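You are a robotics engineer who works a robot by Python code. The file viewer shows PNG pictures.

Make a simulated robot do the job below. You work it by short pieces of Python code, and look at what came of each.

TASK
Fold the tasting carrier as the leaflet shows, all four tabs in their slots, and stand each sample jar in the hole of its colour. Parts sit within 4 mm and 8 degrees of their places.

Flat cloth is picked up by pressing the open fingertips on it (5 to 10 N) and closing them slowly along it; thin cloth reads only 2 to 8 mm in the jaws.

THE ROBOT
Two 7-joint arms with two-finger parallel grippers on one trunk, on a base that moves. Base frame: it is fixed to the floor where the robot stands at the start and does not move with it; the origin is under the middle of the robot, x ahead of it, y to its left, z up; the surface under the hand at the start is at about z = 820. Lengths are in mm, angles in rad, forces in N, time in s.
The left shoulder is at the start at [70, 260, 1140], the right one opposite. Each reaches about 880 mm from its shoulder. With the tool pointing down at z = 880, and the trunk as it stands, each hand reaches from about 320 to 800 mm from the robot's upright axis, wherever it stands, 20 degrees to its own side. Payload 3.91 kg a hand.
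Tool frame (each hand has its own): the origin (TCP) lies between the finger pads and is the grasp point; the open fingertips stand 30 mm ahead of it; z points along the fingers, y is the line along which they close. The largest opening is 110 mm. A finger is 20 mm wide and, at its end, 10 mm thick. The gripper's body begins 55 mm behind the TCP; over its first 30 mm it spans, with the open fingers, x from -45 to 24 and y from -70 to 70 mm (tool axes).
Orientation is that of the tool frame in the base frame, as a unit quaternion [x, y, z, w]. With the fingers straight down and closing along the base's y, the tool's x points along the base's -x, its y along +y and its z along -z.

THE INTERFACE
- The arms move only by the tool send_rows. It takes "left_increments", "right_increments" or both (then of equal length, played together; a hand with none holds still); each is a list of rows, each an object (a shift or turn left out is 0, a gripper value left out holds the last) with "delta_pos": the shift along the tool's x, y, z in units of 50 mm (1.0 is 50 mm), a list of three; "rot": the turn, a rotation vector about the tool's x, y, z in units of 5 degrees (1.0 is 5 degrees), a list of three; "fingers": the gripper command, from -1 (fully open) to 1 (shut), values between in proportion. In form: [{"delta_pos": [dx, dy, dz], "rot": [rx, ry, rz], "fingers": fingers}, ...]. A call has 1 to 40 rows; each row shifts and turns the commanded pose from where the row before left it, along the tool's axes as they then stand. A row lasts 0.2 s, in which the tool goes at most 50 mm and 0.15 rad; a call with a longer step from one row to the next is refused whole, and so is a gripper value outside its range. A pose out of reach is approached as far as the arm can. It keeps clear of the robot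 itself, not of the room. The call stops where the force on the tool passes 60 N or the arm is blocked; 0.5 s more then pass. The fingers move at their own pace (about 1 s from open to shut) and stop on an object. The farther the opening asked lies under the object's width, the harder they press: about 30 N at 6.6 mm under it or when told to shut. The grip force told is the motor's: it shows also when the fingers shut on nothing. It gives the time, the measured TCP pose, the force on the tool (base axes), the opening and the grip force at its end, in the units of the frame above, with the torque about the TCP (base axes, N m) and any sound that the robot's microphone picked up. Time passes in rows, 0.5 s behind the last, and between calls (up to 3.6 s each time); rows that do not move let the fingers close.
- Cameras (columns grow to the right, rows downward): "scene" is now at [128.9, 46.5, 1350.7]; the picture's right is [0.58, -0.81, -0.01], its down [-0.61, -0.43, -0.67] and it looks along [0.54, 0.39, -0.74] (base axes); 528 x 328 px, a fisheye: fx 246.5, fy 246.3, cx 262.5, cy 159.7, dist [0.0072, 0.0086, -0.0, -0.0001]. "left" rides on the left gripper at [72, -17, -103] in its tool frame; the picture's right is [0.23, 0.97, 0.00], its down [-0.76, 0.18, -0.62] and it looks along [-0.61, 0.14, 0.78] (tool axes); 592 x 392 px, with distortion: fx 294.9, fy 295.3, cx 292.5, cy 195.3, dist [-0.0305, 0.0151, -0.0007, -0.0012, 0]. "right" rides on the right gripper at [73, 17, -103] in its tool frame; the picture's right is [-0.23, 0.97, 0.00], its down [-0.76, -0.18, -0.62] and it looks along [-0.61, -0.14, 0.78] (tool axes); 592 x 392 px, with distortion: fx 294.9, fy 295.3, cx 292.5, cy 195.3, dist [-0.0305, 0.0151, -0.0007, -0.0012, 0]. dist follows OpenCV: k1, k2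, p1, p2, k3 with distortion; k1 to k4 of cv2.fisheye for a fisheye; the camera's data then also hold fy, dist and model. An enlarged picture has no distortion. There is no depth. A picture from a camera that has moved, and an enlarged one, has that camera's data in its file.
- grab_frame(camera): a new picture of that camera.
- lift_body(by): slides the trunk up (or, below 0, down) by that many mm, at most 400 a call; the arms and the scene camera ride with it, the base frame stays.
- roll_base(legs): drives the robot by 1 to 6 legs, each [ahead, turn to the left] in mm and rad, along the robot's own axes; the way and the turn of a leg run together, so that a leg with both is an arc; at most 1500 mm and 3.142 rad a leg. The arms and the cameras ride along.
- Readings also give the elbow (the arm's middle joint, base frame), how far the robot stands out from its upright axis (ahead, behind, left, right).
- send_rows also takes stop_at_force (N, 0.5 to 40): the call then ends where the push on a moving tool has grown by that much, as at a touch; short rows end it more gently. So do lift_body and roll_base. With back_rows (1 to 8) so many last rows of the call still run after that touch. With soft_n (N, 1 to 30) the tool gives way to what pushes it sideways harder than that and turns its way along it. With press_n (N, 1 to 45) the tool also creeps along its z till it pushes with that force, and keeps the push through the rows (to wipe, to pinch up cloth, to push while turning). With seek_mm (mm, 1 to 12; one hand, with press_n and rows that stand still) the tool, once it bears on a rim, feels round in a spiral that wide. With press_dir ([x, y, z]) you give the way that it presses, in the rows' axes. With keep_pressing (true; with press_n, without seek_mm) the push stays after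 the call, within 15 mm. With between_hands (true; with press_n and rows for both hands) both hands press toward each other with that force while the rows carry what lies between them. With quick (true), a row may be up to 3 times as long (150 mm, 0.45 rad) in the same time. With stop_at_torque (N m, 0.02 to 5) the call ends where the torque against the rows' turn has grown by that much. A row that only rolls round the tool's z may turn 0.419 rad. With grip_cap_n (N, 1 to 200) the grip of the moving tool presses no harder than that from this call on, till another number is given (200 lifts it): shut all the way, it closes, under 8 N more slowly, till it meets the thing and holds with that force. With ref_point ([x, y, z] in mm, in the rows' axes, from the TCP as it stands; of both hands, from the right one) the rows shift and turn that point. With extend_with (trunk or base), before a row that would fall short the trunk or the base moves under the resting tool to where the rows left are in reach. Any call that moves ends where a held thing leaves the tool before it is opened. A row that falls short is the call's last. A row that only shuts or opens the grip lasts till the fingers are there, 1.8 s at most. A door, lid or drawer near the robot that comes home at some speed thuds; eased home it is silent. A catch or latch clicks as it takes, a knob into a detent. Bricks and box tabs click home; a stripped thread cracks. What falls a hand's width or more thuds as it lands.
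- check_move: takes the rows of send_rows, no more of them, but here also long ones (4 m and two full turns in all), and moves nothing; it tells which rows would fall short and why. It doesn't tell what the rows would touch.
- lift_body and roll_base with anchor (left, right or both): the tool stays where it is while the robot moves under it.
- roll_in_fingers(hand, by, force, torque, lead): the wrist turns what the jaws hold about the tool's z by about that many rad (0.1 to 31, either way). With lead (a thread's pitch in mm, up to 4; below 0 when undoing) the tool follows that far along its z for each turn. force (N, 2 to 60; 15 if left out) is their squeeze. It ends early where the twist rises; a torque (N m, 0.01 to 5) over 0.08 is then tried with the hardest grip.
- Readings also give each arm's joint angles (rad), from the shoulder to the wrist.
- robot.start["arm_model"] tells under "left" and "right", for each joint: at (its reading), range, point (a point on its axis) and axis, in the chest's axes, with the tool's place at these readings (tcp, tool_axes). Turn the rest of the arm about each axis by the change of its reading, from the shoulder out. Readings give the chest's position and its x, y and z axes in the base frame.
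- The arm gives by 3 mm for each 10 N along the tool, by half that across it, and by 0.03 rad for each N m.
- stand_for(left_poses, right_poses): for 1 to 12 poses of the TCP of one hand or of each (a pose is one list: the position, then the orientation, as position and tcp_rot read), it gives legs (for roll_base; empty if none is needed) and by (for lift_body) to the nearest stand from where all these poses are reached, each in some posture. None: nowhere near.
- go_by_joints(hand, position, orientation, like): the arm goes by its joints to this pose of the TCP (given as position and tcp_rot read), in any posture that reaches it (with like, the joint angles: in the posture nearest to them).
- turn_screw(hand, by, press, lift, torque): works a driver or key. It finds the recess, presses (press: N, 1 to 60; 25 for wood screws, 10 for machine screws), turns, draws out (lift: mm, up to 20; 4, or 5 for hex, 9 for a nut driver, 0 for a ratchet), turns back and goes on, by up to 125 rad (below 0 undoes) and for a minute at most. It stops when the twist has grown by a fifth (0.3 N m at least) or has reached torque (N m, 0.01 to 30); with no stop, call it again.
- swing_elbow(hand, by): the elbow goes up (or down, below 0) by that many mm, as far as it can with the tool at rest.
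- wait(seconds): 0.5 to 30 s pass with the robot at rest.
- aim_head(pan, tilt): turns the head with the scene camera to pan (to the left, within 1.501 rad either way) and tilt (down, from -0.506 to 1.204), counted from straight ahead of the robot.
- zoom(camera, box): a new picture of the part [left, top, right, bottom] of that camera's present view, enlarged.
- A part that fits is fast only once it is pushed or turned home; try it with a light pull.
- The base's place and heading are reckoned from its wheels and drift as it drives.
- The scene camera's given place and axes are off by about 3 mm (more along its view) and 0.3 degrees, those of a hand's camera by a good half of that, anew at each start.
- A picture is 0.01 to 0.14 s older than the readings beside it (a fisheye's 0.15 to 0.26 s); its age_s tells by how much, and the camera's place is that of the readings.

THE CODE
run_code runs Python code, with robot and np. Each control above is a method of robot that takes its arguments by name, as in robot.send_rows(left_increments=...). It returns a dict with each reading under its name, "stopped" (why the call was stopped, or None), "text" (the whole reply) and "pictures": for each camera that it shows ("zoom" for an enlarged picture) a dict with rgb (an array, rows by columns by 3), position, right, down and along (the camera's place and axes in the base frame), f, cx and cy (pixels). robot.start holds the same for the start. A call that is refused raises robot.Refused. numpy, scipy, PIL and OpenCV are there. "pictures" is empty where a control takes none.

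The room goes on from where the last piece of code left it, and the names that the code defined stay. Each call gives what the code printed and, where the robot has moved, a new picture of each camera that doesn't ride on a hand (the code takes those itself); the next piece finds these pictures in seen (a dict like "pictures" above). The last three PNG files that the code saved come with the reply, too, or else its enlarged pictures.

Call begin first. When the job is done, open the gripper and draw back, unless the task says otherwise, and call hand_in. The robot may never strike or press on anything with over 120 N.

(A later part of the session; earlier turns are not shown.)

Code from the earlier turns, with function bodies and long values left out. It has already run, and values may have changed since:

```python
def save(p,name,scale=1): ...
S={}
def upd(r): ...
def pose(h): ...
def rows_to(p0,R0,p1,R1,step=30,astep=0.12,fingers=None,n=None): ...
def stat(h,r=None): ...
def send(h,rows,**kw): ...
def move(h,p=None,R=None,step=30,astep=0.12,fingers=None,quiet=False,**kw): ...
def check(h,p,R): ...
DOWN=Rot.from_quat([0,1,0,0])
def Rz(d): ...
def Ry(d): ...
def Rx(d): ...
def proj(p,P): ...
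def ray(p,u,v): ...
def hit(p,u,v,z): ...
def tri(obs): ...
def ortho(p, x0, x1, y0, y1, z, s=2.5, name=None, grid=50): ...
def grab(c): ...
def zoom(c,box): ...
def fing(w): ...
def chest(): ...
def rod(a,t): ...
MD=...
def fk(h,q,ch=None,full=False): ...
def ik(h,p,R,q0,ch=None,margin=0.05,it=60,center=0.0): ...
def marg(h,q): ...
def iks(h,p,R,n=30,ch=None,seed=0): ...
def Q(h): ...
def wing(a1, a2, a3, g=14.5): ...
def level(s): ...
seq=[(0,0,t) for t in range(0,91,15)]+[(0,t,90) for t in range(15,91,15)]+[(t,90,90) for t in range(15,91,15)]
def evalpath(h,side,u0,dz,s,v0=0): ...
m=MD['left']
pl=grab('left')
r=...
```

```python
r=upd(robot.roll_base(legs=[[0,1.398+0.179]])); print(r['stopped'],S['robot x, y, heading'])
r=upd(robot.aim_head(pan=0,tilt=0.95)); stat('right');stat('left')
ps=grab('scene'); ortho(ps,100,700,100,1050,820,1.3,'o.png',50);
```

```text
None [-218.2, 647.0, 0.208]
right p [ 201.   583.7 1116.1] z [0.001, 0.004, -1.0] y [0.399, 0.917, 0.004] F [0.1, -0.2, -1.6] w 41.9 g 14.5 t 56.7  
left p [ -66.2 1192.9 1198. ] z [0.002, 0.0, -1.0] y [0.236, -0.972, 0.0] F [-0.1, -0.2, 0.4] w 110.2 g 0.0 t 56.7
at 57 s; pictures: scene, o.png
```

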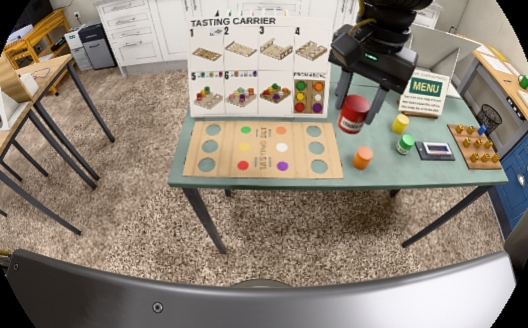

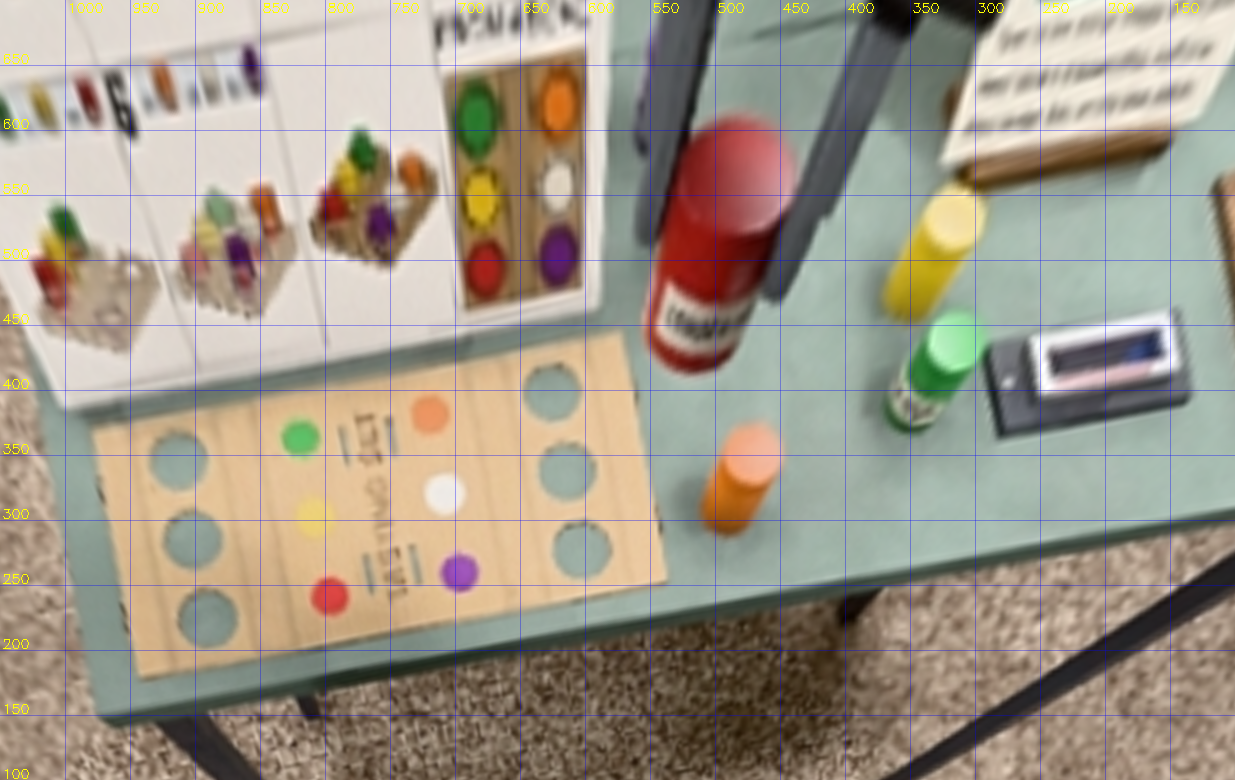

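```python
Rg=Rz(-25)*DOWN
print(check('right',[400,445,880],Rg))
move('right',[380,445,1050],Rg)
move('right',[400,445,950],Rg)
pr=grab('right'); save(pr,'r.png',1.5)
```

```text
every row is in reach
right p [ 380.2  445.8 1051.7] z [-0.002, 0.0, -1.0] y [0.424, 0.906, -0.0] F [-0.5, 0.5, -1.5] w 41.9 g 14.6 t 59.5  
right p [400.1 445.1 949.2] z [0.0, 0.0, -1.0] y [0.42, 0.908, 0.0] F [-0.6, -0.2, -0.5] w 41.9 g 14.3 t 60.9
at 61 s; pictures: scene, r.png
```

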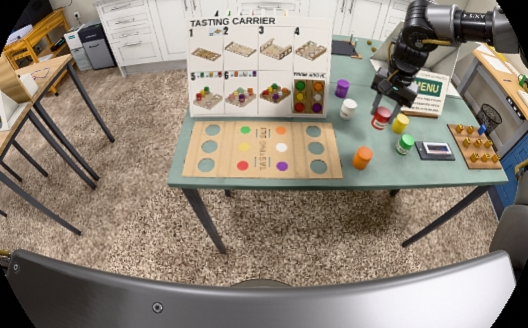

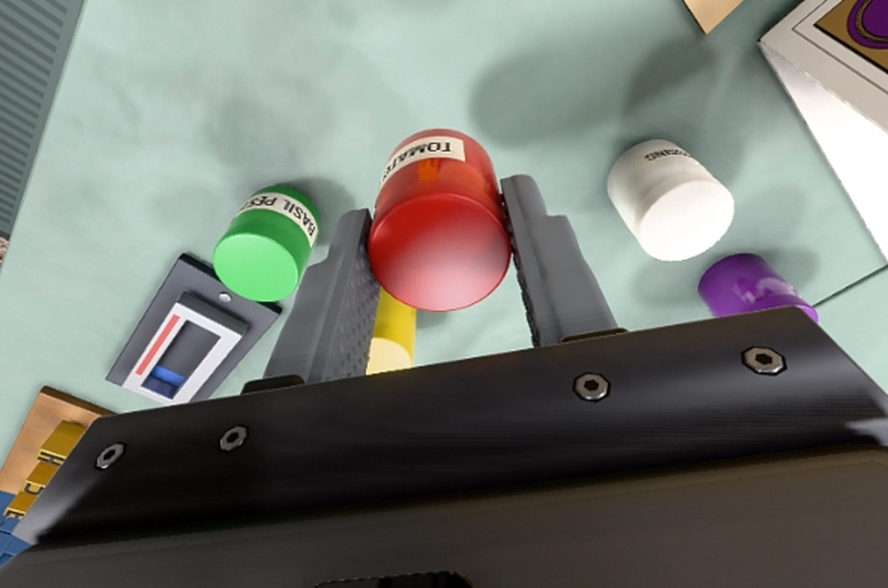

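```python
move('right',[400,445,890],Rg,step=15)
r=move('right',[400,445,870],Rg,step=1.5,stop_at_force=3)
if r['stopped']:
    send('right',[{'fingers':fing(60)}]); stat('right')
    move('right',[400,445,960],Rg,step=20)
    move('right',[300,450,1050],Rg)
```

```text
right p [401.1 444.  890.2] z [0.0, 0.0, -1.0] y [0.422, 0.907, 0.0] F [0.3, 0.2, -1.3] w 41.9 g 14.2 t 62.0  
right p [401.  445.1 878.6] z [0.002, -0.0, -1.0] y [0.422, 0.907, 0.0] F [-0.2, -0.4, 0.0] w 41.9 g 14.5 t 64.8 STOP stopped in row 12 (right hand): the force on the tool changed by as much as was asked; the commanded pose now lies on the row's line, as far along as the tool got
right p [401.1 445.3 878.5] z [0.002, -0.0, -1.0] y [0.422, 0.907, 0.0] F [-0.5, 0.2, 0.0] w 60.0 g 0.1 t 65.6  
right p [397.  446.6 960.6] z [0.0, 0.0, -1.0] y [0.422, 0.907, 0.0] F [0.1, -0.9, 0.2] w 60.0 g 0.1 t 67.1  
right p [ 302.7  448.6 1051.1] z [0.002, -0.0, -1.0] y [0.424, 0.906, 0.0] F [-0.2, 0.5, -0.3] w 60.0 g 0.0 t 68.6
at 69 s; pictures: scene
```

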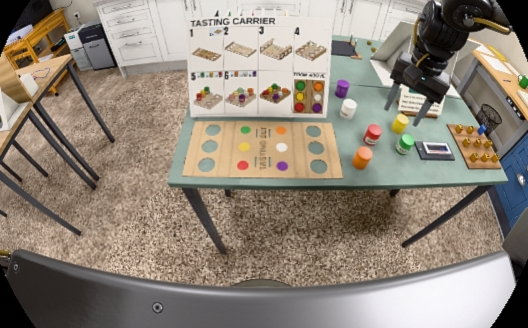

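```python
r=upd(robot.roll_base(legs=[[0,-0.028],[-100,0]])); print(r['stopped'],S['robot x, y, heading'])
r=upd(robot.aim_head(pan=0,tilt=0.8))
ps=grab('scene'); uv=proj(ps,[311,757,820]); print(uv)
zs=zoom('scene',[uv[0]-90,uv[1]-60,uv[0]+90,uv[1]+60]); save(zs,'z.png',2)
zl=zoom('scene',[uv[0]-85,uv[1]-30,uv[0]-20,uv[1]+40]); save(zl,'z1.png',2)
zr=zoom('scene',[uv[0]+20,uv[1]-30,uv[0]+85,uv[1]+40]); save(zr,'z2.png',2)
```

```text
None [-314.5, 635.5, 0.172]
[257.6 162.1]
at 72 s; pictures: scene, z.png, z1.png, z2.png
```

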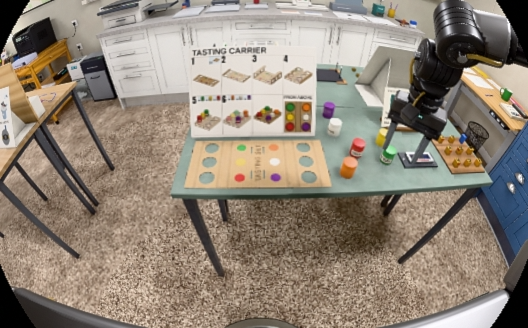

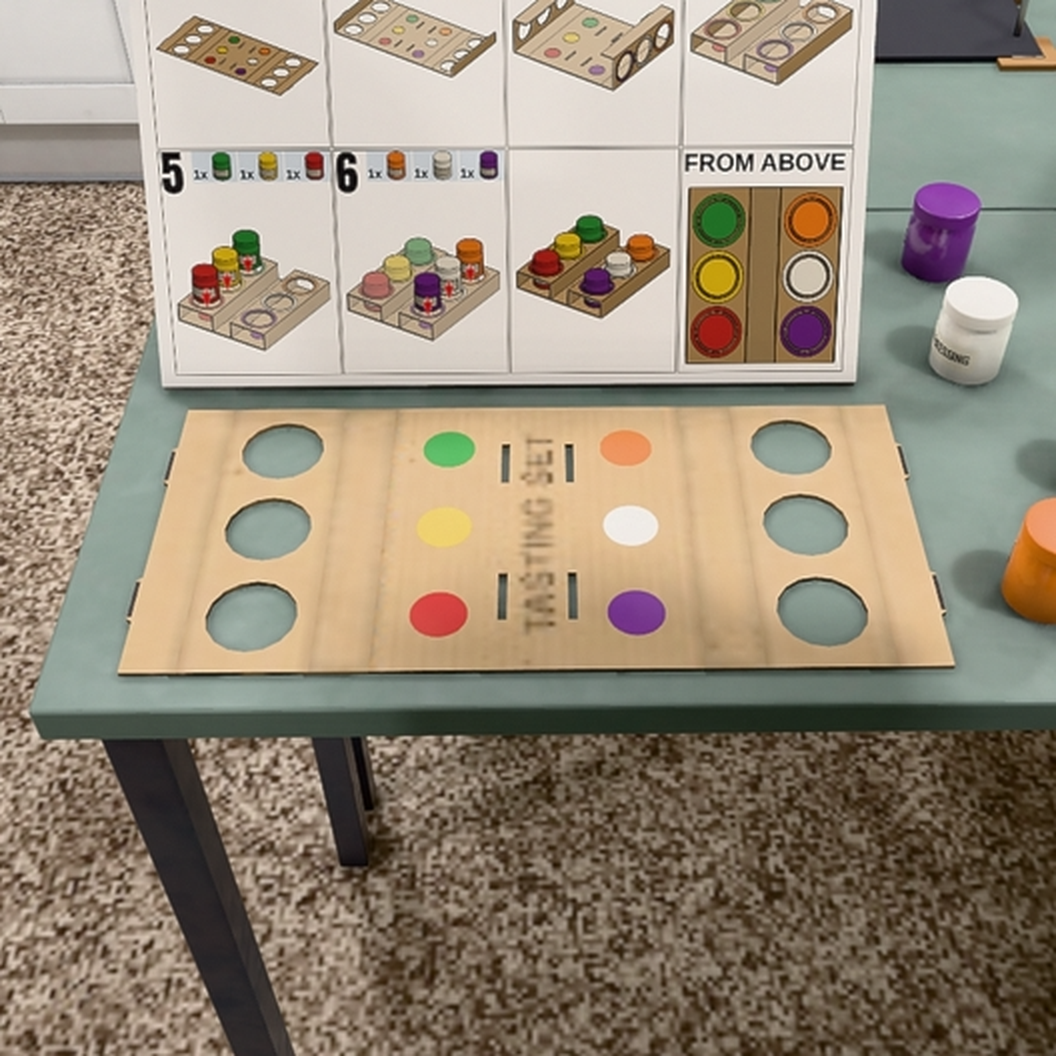

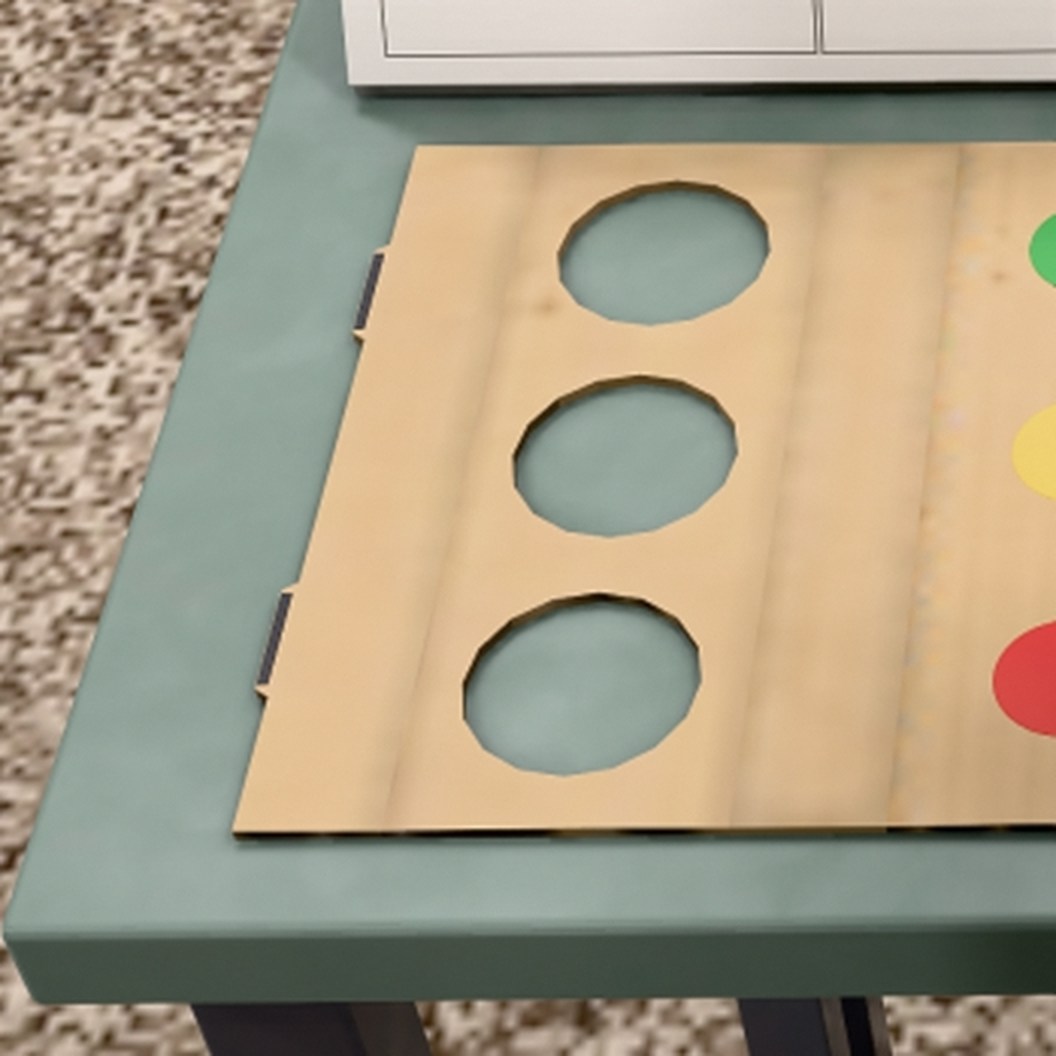

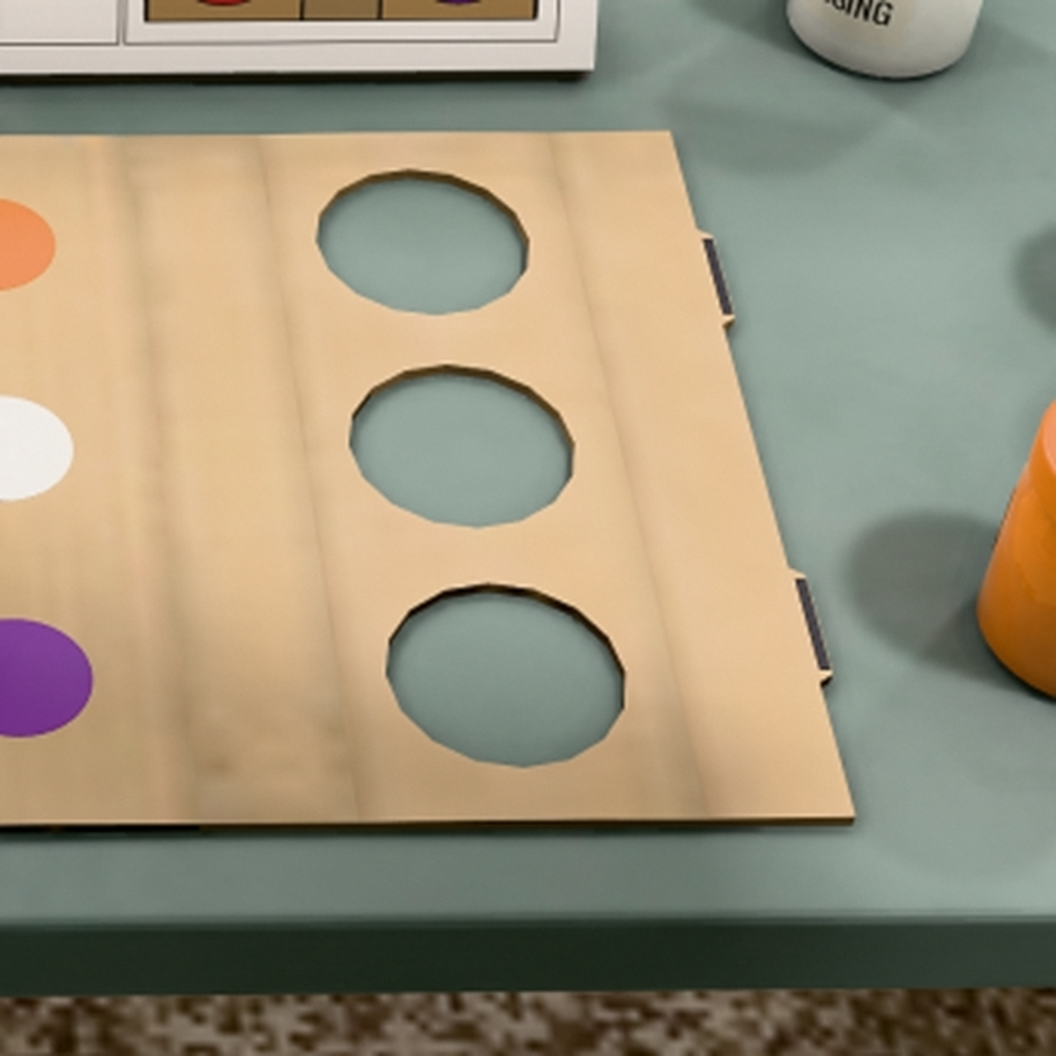

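```python
TH=10.3; O=np.array([311.,757.,0]); RT=Rz(TH)
def T(u,v,z): return O+RT.apply([u,v,z])
def Ti(p): return RT.inv().apply(np.array(p,float)-O)
def tocam(p):
    q=dict(p); q['position']=Ti(p['position'])
    for k in('right','down','along'): q[k]=RT.inv().apply(np.array(p[k],float))
    return q
def G(c): return tocam(grab(c))
def Z(c,P,half,aspect=1):
    p=G(c); uv=proj(p,P); H,Wd=p['rgb'].shape[:2]
    return tocam(zoom(c,[max(0,uv[0]-half*aspect),max(0,uv[1]-half),min(Wd,uv[0]+half*aspect),min(H,uv[1]+half)]))
def tpose(h):
    p,R=pose(h); return Ti(p),RT.inv()*R
def tF(h): return RT.inv().apply(S[h+'_wrist_force'])
def tM(h): return RT.inv().apply(S[h+'_moment'])
def stat(h,r=None):
    p,R=tpose(h); M=R.as_matrix()
    print(h,'p',p,'z',np.round(M[:,2],3).tolist(),'x',np.round(M[:,0],3).tolist(),'F',tF(h),'M',np.round(tM(h),2).tolist(),'w',S[h+'_grip_width'],'g',S[h+'_grasp_force'],'t',S['clock'],('STOP '+S['stopped'][:90]) if S.get('stopped') else '')
def tm(h,p=None,R=None,**kw): return move(h,None if p is None else T(*p),None if R is None else RT*R,**kw)
def tcheck(h,p,R): return check(h,T(*p),RT*R)
def chest():
    A=np.array(S['chest axes'],float).T
    return np.array(S['chest position'],float)+A@np.array([10,0,-3.]), A
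ortho(tocam(zs),-150,150,-260,260,823,2.5,'o.png',50)
stat('left');stat('right')
for h in('left','right'): print(Ti(fk(h,Q(h))[0]),Q(h).tolist())
print('robot',Ti([S['robot x, y, heading'][0],S['robot x, y, heading'][1],0]))
for yaw in (180,135,90,-90,0):
    print(yaw)
    for q in iks('right',T(-45,-40,853),RT*Rz(yaw)*DOWN,12)[:3]: print('  ',np.round(q,2).tolist(),round(marg('right',q).min(),2),Ti(fk('right',q,None,True)[2][3]))
```

```text
left p [-380.   491.1 1197.9] z [0.002, -0.002, -1.0] x [1.0, 0.029, 0.002] F [-0.2 -0.2  1. ] M [0.03, 0.01, -0.01] w 110.2 g 0.1 t 71.6 
right p [-171.3 -316.2 1050.1] z [0.003, 0.001, -1.0] x [-0.799, 0.602, -0.001] F [-0.9 -0.   0.2] M [0.02, 0.04, -0.02] w 60.0 g 0.0 t 71.6 
[-382.4  490.5 1195.8] [0.333, 2.559, -0.122, 2.094, -1.274, 0.951, -1.098]
[-172.9 -315.4 1050.1] [2.395, 0.656, -2.22, 1.998, -1.229, 0.531, -2.854]
robot [-636.9   -7.7    0. ]
180
   [1.76, -0.1, -2.14, 1.13, -1.11, 0.42, -0.3] 0.3 [-204.9 -207.9 1194.9]
135
   [1.76, -0.1, -2.13, 1.13, -1.12, 0.42, 0.48] 0.3 [-204.8 -208.2 1194.1]
90
   [1.76, -0.1, -2.13, 1.13, -1.12, 0.42, 1.26] 0.3 [-204.7 -208.3 1193.9]
-90
   [1.77, -0.11, -2.15, 1.14, -1.1, 0.43, -1.87] 0.3 [-205.3 -207.2 1196.4]
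0
at 72 s; pictures: o.png
```

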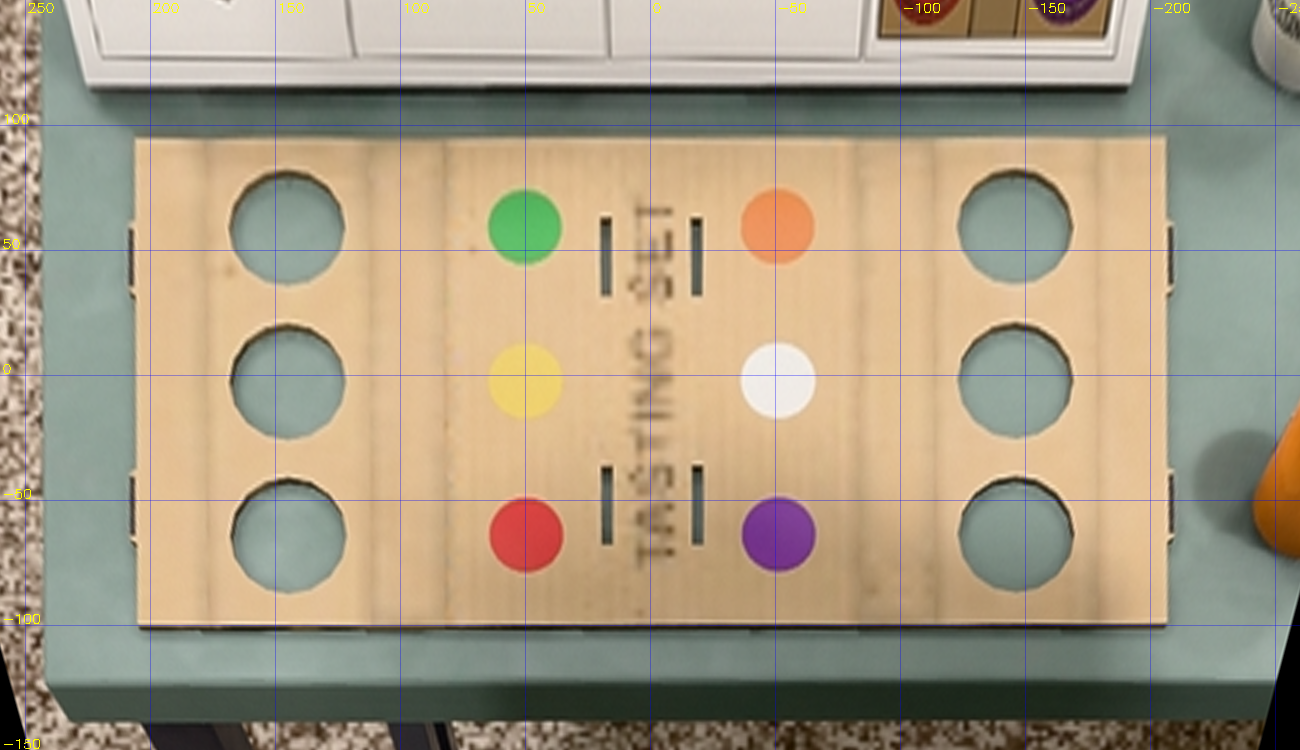

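```python
tm('right',[-170,-250,1050],Rz(-110)*DOWN,fingers=-1)
tm('right',[-130,-120,1030],Rz(-180)*DOWN)
tm('right',[-20,0,980],Rz(-180)*DOWN)
pr=G('right'); save(pr,'r.png',2); ortho(pr,-150,150,-260,260,823,2.5,'o.png',50); print(Q('right').tolist())
```

```text
right p [-170.5 -249.9 1049.6] z [-0.006, -0.006, -1.0] x [0.339, 0.941, -0.007] F [0.  0.8 0.2] M [-0.01, -0.02, 0.0] w 110.0 g 0.1 t 74.6 
right p [-131.1 -118.9 1030. ] z [0.002, 0.004, -1.0] x [1.0, -0.008, 0.002] F [-0.3 -0.6  0.2] M [-0.03, -0.04, 0.01] w 110.0 g 0.1 t 77.3 
right p [-18.5  -0.1 981.5] z [-0.002, 0.002, -1.0] x [1.0, 0.004, -0.002] F [ 0.1 -0.  -0.5] M [0.0, -0.03, 0.01] w 110.0 g 0.0 t 79.1 
[1.97, -0.297, -2.271, 0.834, -1.185, 0.826, -0.429]
at 79 s; pictures: scene, r.png, o.png
```

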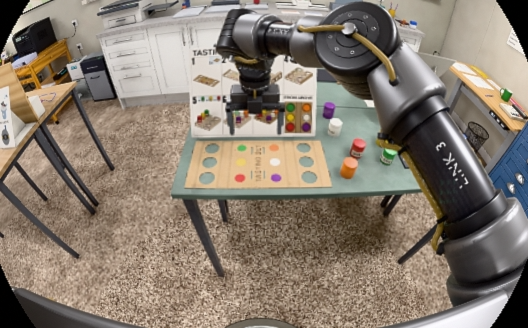

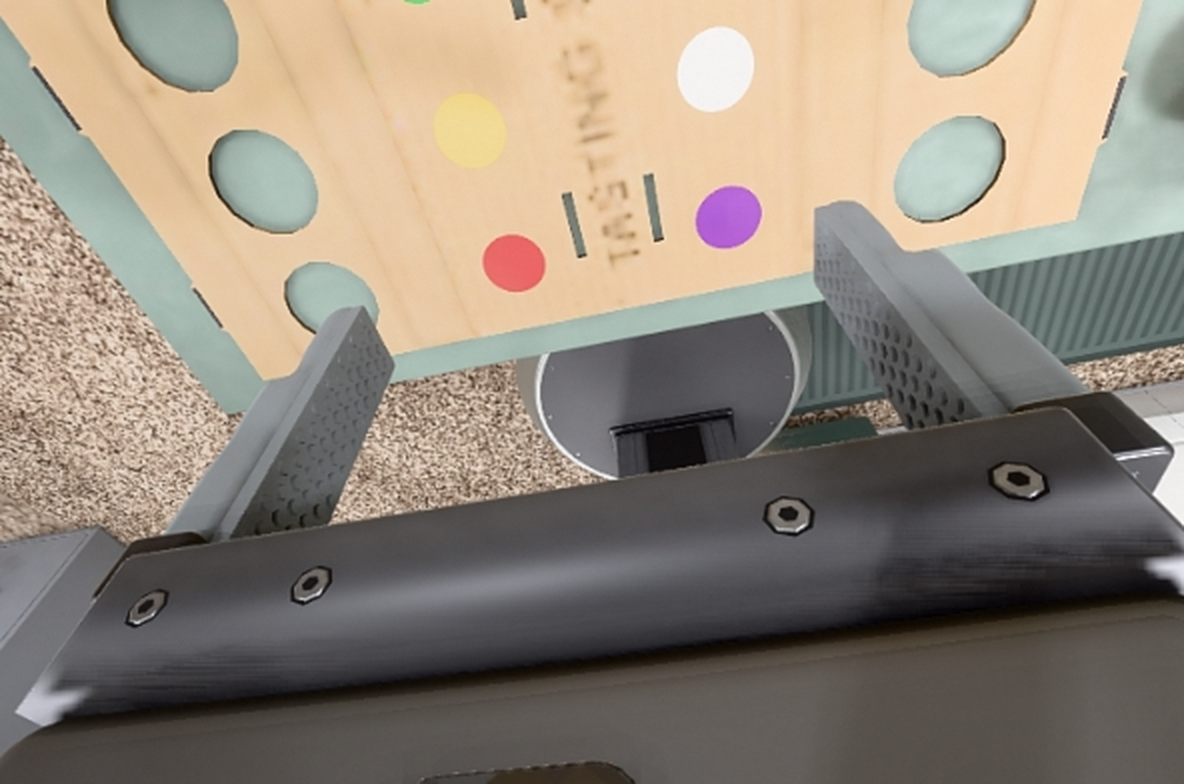

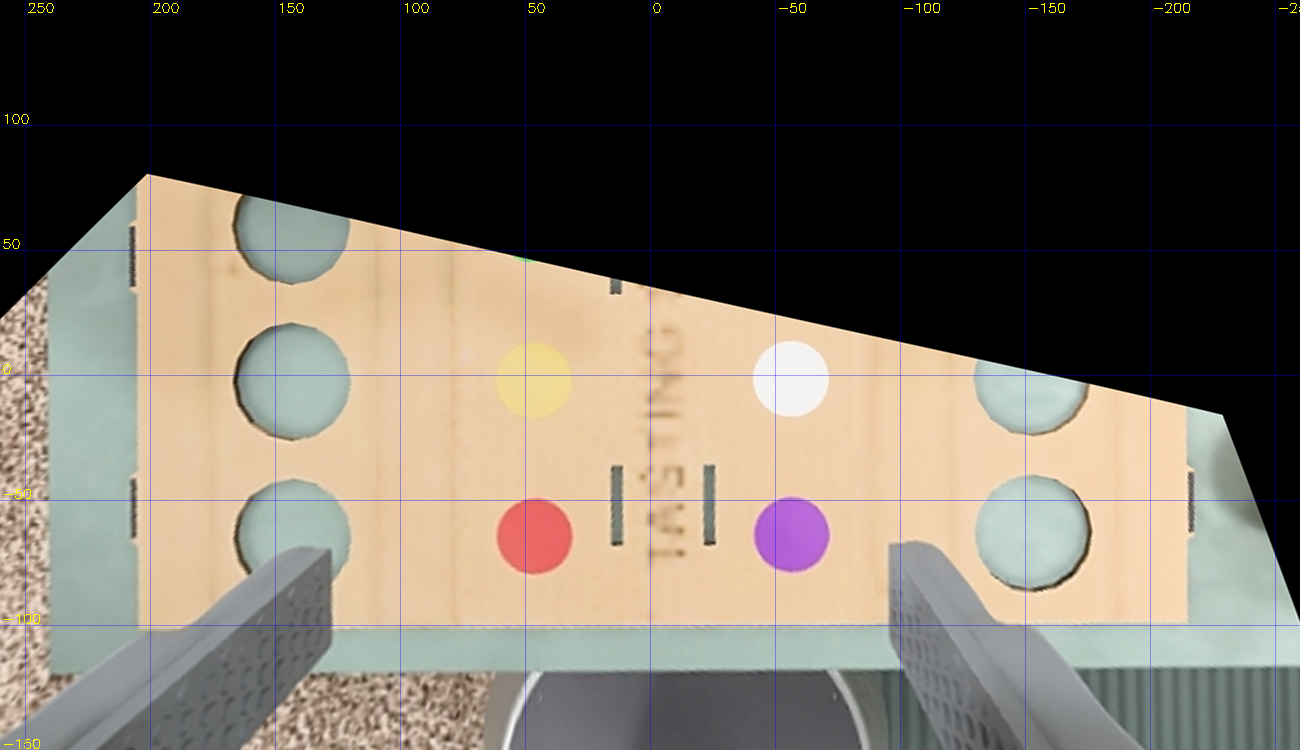

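```python
RD=Rz(-180)*DOWN
tm('right',[-2,-4,885],RD,step=20)
pr1=G('right')
r=tm('right',[-2,-4,845],RD,step=2,stop_at_force=3)
r=upd(robot.wait(seconds=0.6)); stat('right')
pr=G('right'); save(pr,'r.png',2); ortho(pr1,-150,50,-200,200,823,3,'o.png',50);
```

```text
right p [ -1.2  -4.  883.4] z [0.0, 0.002, -1.0] x [1.0, 0.004, 0.0] F [ 0.2  0.4 -0.9] M [0.0, 0.02, 0.01] w 110.0 g 0.1 t 80.5 
right p [ -1.3  -3.1 852.3] z [0.002, -0.004, -1.0] x [1.0, -0.002, 0.002] F [0.8 0.7 2.1] M [0.07, -0.02, -0.02] w 110.0 g 0.0 t 84.9 STOP stopped in row 19 (right hand): the force on the tool changed by as much as was asked; the
right p [ -1.4  -3.1 852.4] z [0.002, -0.004, -1.0] x [1.0, -0.002, 0.002] F [0.4 0.  1.4] M [0.03, -0.02, 0.01] w 110.0 g 0.0 t 85.5
at 86 s; pictures: scene, r.png, o.png
```

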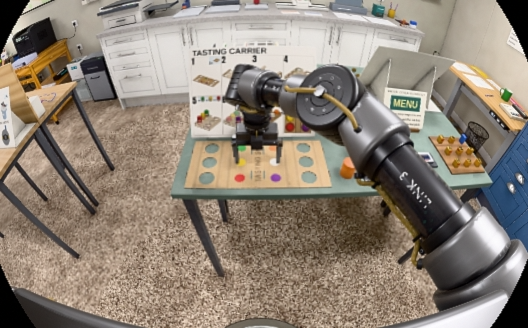

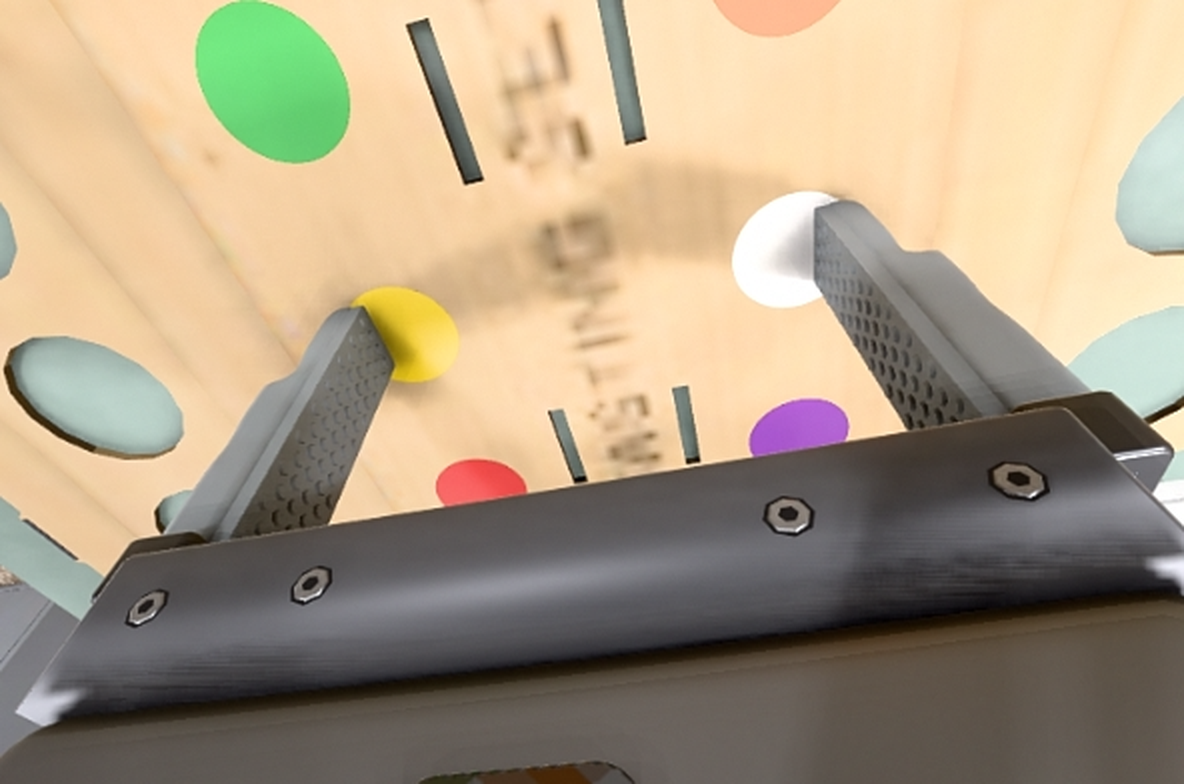

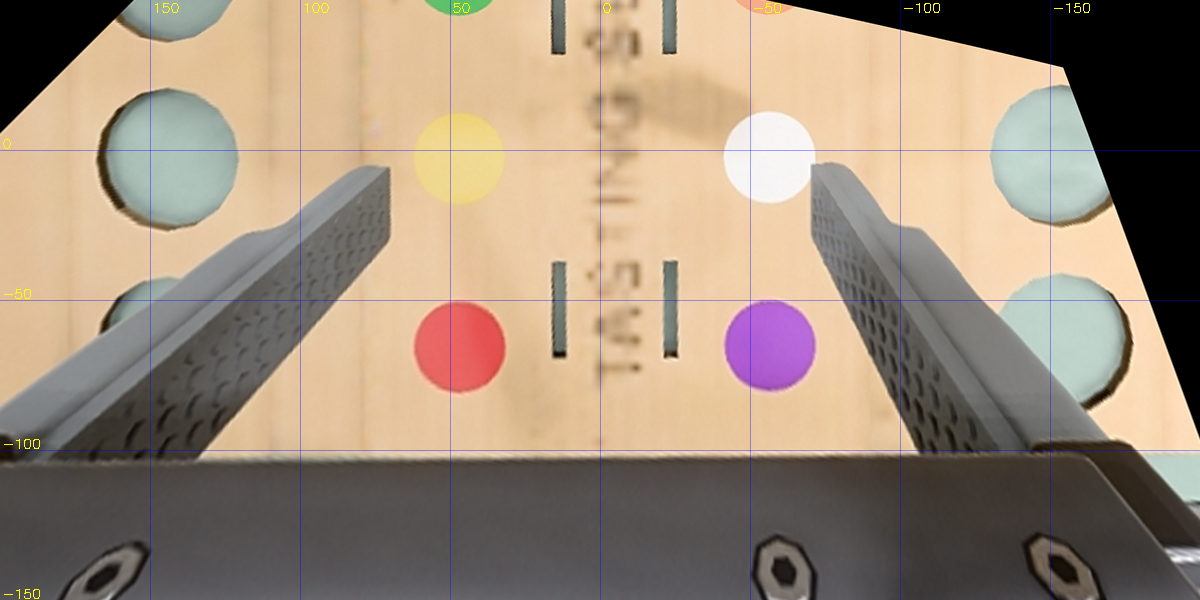

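```python
p,R=tpose('right')
r=tm('right',[p[0]-20,p[1],p[2]],RD,step=3,press_n=5)
pr2=G('right'); save(pr2,'r.png',2)
```

```text
right p [-22.4  -4.2 853. ] z [0.004, 0.002, -1.0] x [1.0, -0.006, 0.004] F [2.1 0.3 5.2] M [0.08, -0.02, -0.04] w 109.9 g 0.1 t 87.4
at 87 s; pictures: scene, r.png
```

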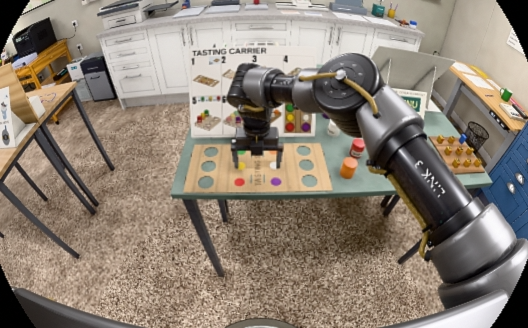

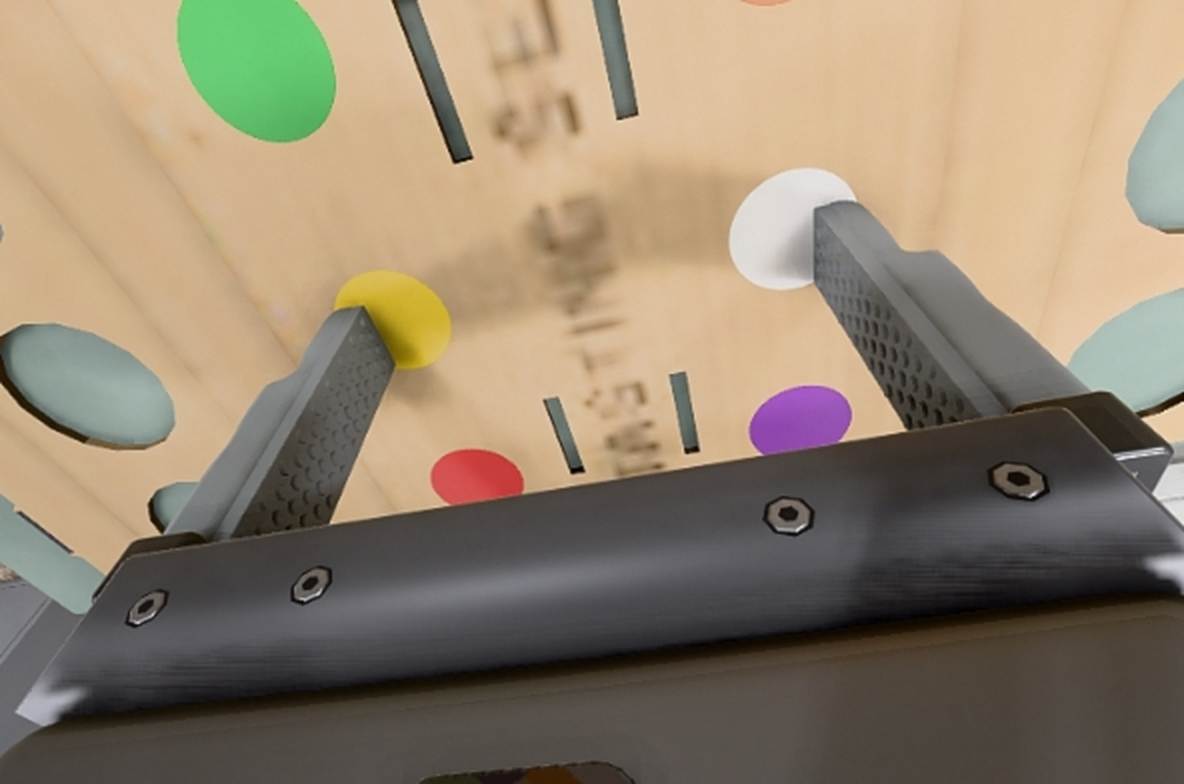

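```python
r=upd(robot.send_rows(right_increments=[{}]*3,press_n=5))
p,R=tpose('right')
r=tm('right',[-56,-4,p[2]],RD,step=3,press_n=5)
tm('right',[-56,-4,880],RD,step=10)
tm('right',[-45,-4,960],RD)
pr=G('right'); save(pr,'r.png',2); ortho(pr,-200,50,-260,260,823,2.5,'o.png',50);
```

```text
right p [-56.3  -4.5 853.6] z [0.0, 0.002, -1.0] x [1.0, 0.0, 0.0] F [1.9 0.3 3.4] M [-0.02, -0.04, 0.01] w 110.0 g 0.1 t 91.0 
right p [-57.1  -3.6 877.1] z [0.0, 0.002, -1.0] x [1.0, 0.0, 0.0] F [0.6 0.3 0.4] M [0.01, 0.01, 0.02] w 110.0 g 0.1 t 92.0 
right p [-43.7  -2.7 960.4] z [0.001, -0.008, -1.0] x [1.0, 0.002, 0.001] F [0.5 0.  0. ] M [0.01, -0.01, -0.01] w 110.0 g 0.2 t 93.0
at 93 s; pictures: scene, r.png, o.png
```

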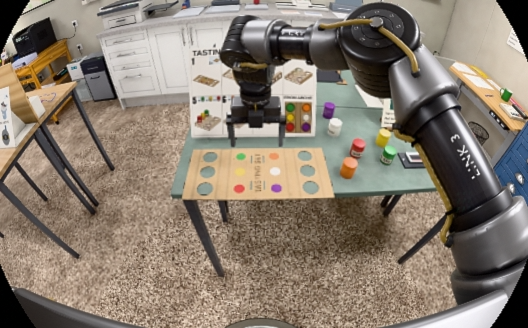

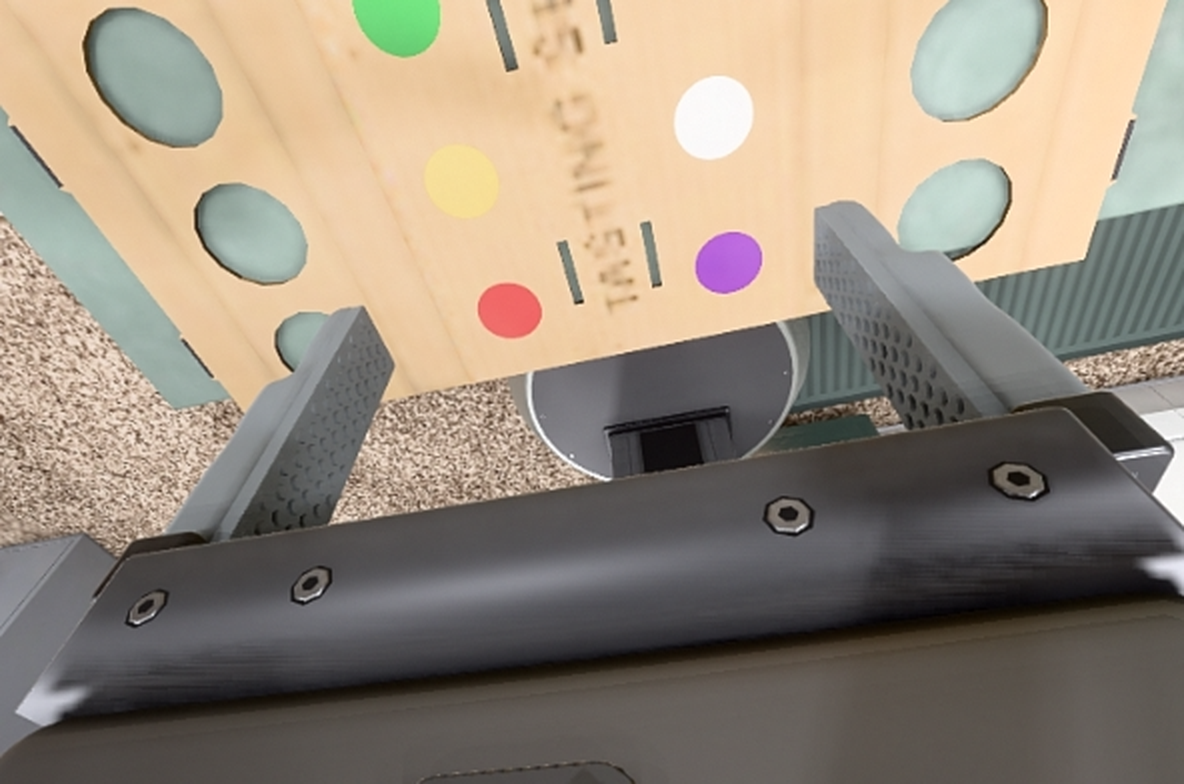

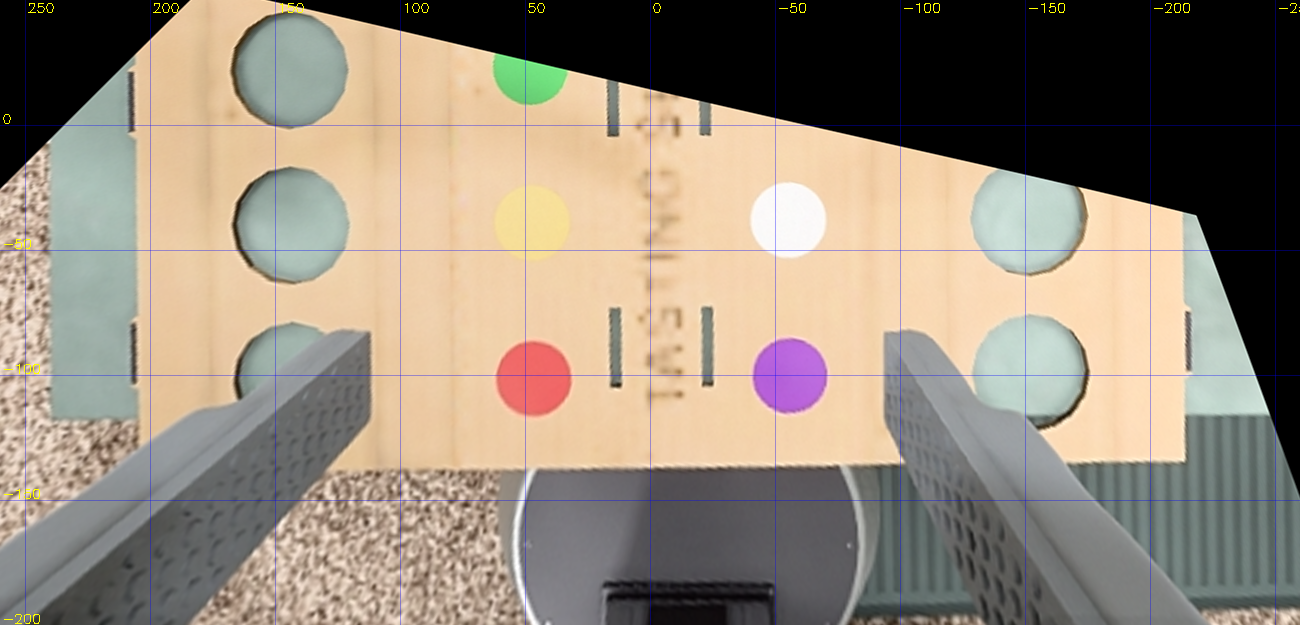

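```python
tm('right',[-38,-4,868],RD,step=20)
tm('right',[-38,-4,848],RD,step=2,stop_at_force=4)
r=upd(robot.send_rows(right_increments=[{}]*3,press_n=10)); stat('right')
p,R=tpose('right')
r=tm('right',[-53,-4,p[2]],RD,step=2,press_n=10)
tm('right',[-53,-4,880],RD,step=10)
tm('right',[-60,-4,960],RD)
pr=G('right'); ortho(pr,-200,50,-260,260,823,2.5,'o.png',50);
```

```text
right p [-38.6  -4.8 868. ] z [-0.0, -0.002, -1.0] x [1.0, 0.004, -0.0] F [-0.4  0.6  0.3] M [0.01, -0.02, 0.01] w 110.0 g 0.0 t 94.7 
right p [-37.9  -3.6 853.4] z [0.0, 0.0, -1.0] x [1.0, 0.002, 0.0] F [1.1 0.3 0.4] M [0.03, -0.03, -0.01] w 110.0 g 0.0 t 97.4 STOP stopped in row 11 (right hand): the force on the tool changed by as much as was asked; the
right p [-38.   -3.5 853.3] z [0.0, 0.002, -1.0] x [1.0, -0.002, 0.0] F [-0.9 -1.3  9.2] M [-0.05, 0.01, 0.13] w 110.0 g 0.1 t 98.1 
right p [-51.5  -3.9 853.3] z [0.002, -0.002, -1.0] x [1.0, -0.004, 0.002] F [2.  0.3 9. ] M [-0.1, -0.01, 0.01] w 110.0 g 0.1 t 100.0 
right p [-53.1  -5.2 874.4] z [0.001, 0.008, -1.0] x [1.0, 0.002, 0.001] F [0.5 0.  0.2] M [-0.02, 0.02, 0.01] w 110.0 g 0.0 t 101.2 
right p [-60.1  -2.3 961.2] z [-0.002, -0.002, -1.0] x [1.0, 0.004, -0.002] F [0.3 0.4 0.4] M [-0.05, -0.01, 0.04] w 110.0 g 0.1 t 102.4
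at 102 s; pictures: scene, o.png
```

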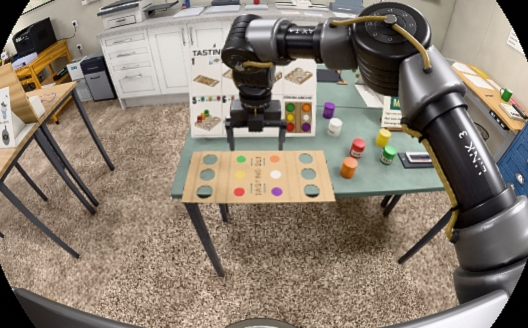

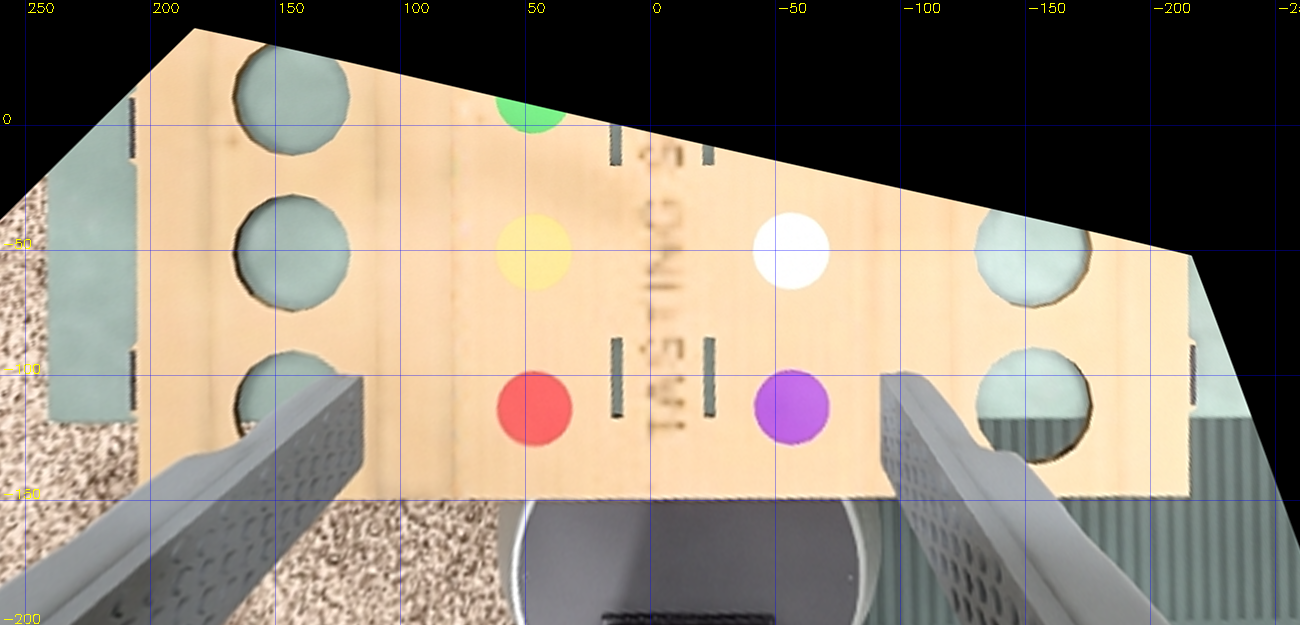

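```python
BU,BV,BYAW=-50.5,-5.0,0.25
W0,W1,W2,W3=83.6,30.4,66.4,29.2
ZM=821.4
def gp(side,a,s,g=15.5,du=0):
    o,z,t=wing(*a,g=g)
    P=np.array([BU,BV,0])+Rz(BYAW).apply([-98.5+23-30+du,side*o,ZM+z])
    return P,Rz(BYAW)*Rx(side*t)*level(s)
def track(h,q,poses,center=0.1,show=True):
    for P,R in poses:
        q,e=ik(h,T(*P),RT*R,q,center=center,it=30)
        if show: print(P,np.round(q,2).tolist(),round(e,1),'elbow',Ti(fk(h,q,None,True)[2][3]))
    return q
P,R=gp(1,(0,0,0),-1)
sol=iks('left',T(*P),RT*R,16)
for q in sol: print(np.round(q,2).tolist(),Ti(fk('left',q,None,True)[2][3]))
q=track('left',sol[0],[gp(1,a,-1) for a in seq[::3]])
print(); sol2=iks('left',T(-330,400,900),RT*R,16)
for q in sol2: print(np.round(q,2).tolist(),Ti(fk('left',q,None,True)[2][3]))
```

```text
[-0.2, 0.21, -0.52, 2.13, 0.59, -0.28, 1.48] [-615.4  313.6  765.1]
[-156.9  190.4  821.4] [-0.19, 0.23, -0.56, 2.13, 0.63, -0.28, 1.48] 0.0 elbow [-610.5  321.   765.9]
[-156.8  185.9  832.4] [-0.16, 0.26, -0.63, 2.15, 0.71, -0.32, 0.67] 0.0 elbow [-597.9  328.9  766.3]
[-156.8  174.9  836.9] [-0.13, 0.25, -0.68, 2.16, 0.77, -0.33, -0.14] 0.0 elbow [-588.5  326.   765.1]
[-156.7  144.5  879.3] [-0.07, 0.14, -0.73, 2.25, 0.85, -0.42, -1.13] 0.0 elbow [-570.8  284.4  758.6]
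[-156.4   93.   887.8] [-0.04, 0.01, -0.82, 2.2, 0.92, -0.38, -2.04] 0.0 elbow [-560.8  232.4  757.7]
[-156.2   41.7  878.9] [0.0, -0.07, -0.93, 2.07, 1.02, -0.3, -2.84] 0.0 elbow [-546.9  200.9  761.1]
[-156.1   11.7  836.3] [0.41, 0.13, -1.51, 1.65, 1.42, -0.35, -2.95] 91.1 elbow [-413.6  268.3  791.3]
at 102 s; pictures: none, as the robot has not moved
```

```python
RL=Rz(BYAW)*level(-1)
Pm=[-220,480,860]
q,e=ik('left',T(*Pm),RT*RL,sol[0],center=0.1); print(np.round(q,2).tolist(),e,Ti(fk('left',q,None,True)[2][3]))
def gbj(h,P,R,q=None):
    kw={} if q is None else dict(like=[float(x) for x in q])
    r=upd(robot.go_by_joints(hand=h,position=T(*P).tolist(),orientation=(RT*R).as_quat().tolist(),**kw)); stat(h); print(Q(h).tolist(),'elbow',Ti(S[h+'_elbow'])); return r
# look at the straight joint path
q0=Q('left')
for t in np.linspace(0,1,9):
    p,_,pts,_=fk('left',q0+(q-q0)*t,None,True); print(Ti(p),Ti(pts[3]),Ti(pts[5]))
```

```text
[-0.72, 0.96, 0.01, 2.12, 0.57, -0.09, 2.35] 4.240806838725443e-07 [-685.2  562.   952.6]
[-382.6  490.1 1196.6] [-644.5  462.6 1442.9] [-384.9  490.3 1386.7]
[-313.  476. 1127.] [-592.9  519.9 1403.5] [-327.   506.1 1314.2]
[-258.4  441.  1061.4] [-552.5  566.7 1346.5] [-287.7  510.5 1235.8]
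[-218.6  398.3 1010. ] [-528.2  601.2 1276.4] [-267.5  507.4 1157.8]
[-190.   363.8  975.8] [-523.1  622.2 1199.4] [-265.3  500.7 1084. ]
[-170.3  351.4  953.6] [-538.5  628.7 1122.1] [-279.4  493.7 1016.6]
[-162.3  369.   932.6] [-573.1  620.5 1051.4] [-308.5  488.1  956.4]
[-174.9  415.4  902.8] [-623.6  598.   993.4] [-352.2  483.8  903.8]
[-220.  480.  860.] [-685.2  562.   952.6] [-410.   479.1  860. ]
at 102 s; pictures: none, as the robot has not moved
```

```python
gbj('left',Pm,RL,q)
P,R=gp(1,(0,0,0),-1,du=-60)
print(tcheck('left',P,R))
```

```text
left p [-219.4  480.4  860.4] z [1.0, 0.006, -0.004] x [0.006, -1.0, 0.002] F [-0.2 -0.5 -0.7] M [0.03, 0.03, 0.02] w 110.2 g 0.0 t 107.3 
[-0.723, 0.949, 0.019, 2.122, 0.559, -0.084, 2.344] elbow [-684.8  559.6  953.7]
every row is in reach
at 107 s; pictures: scene
```

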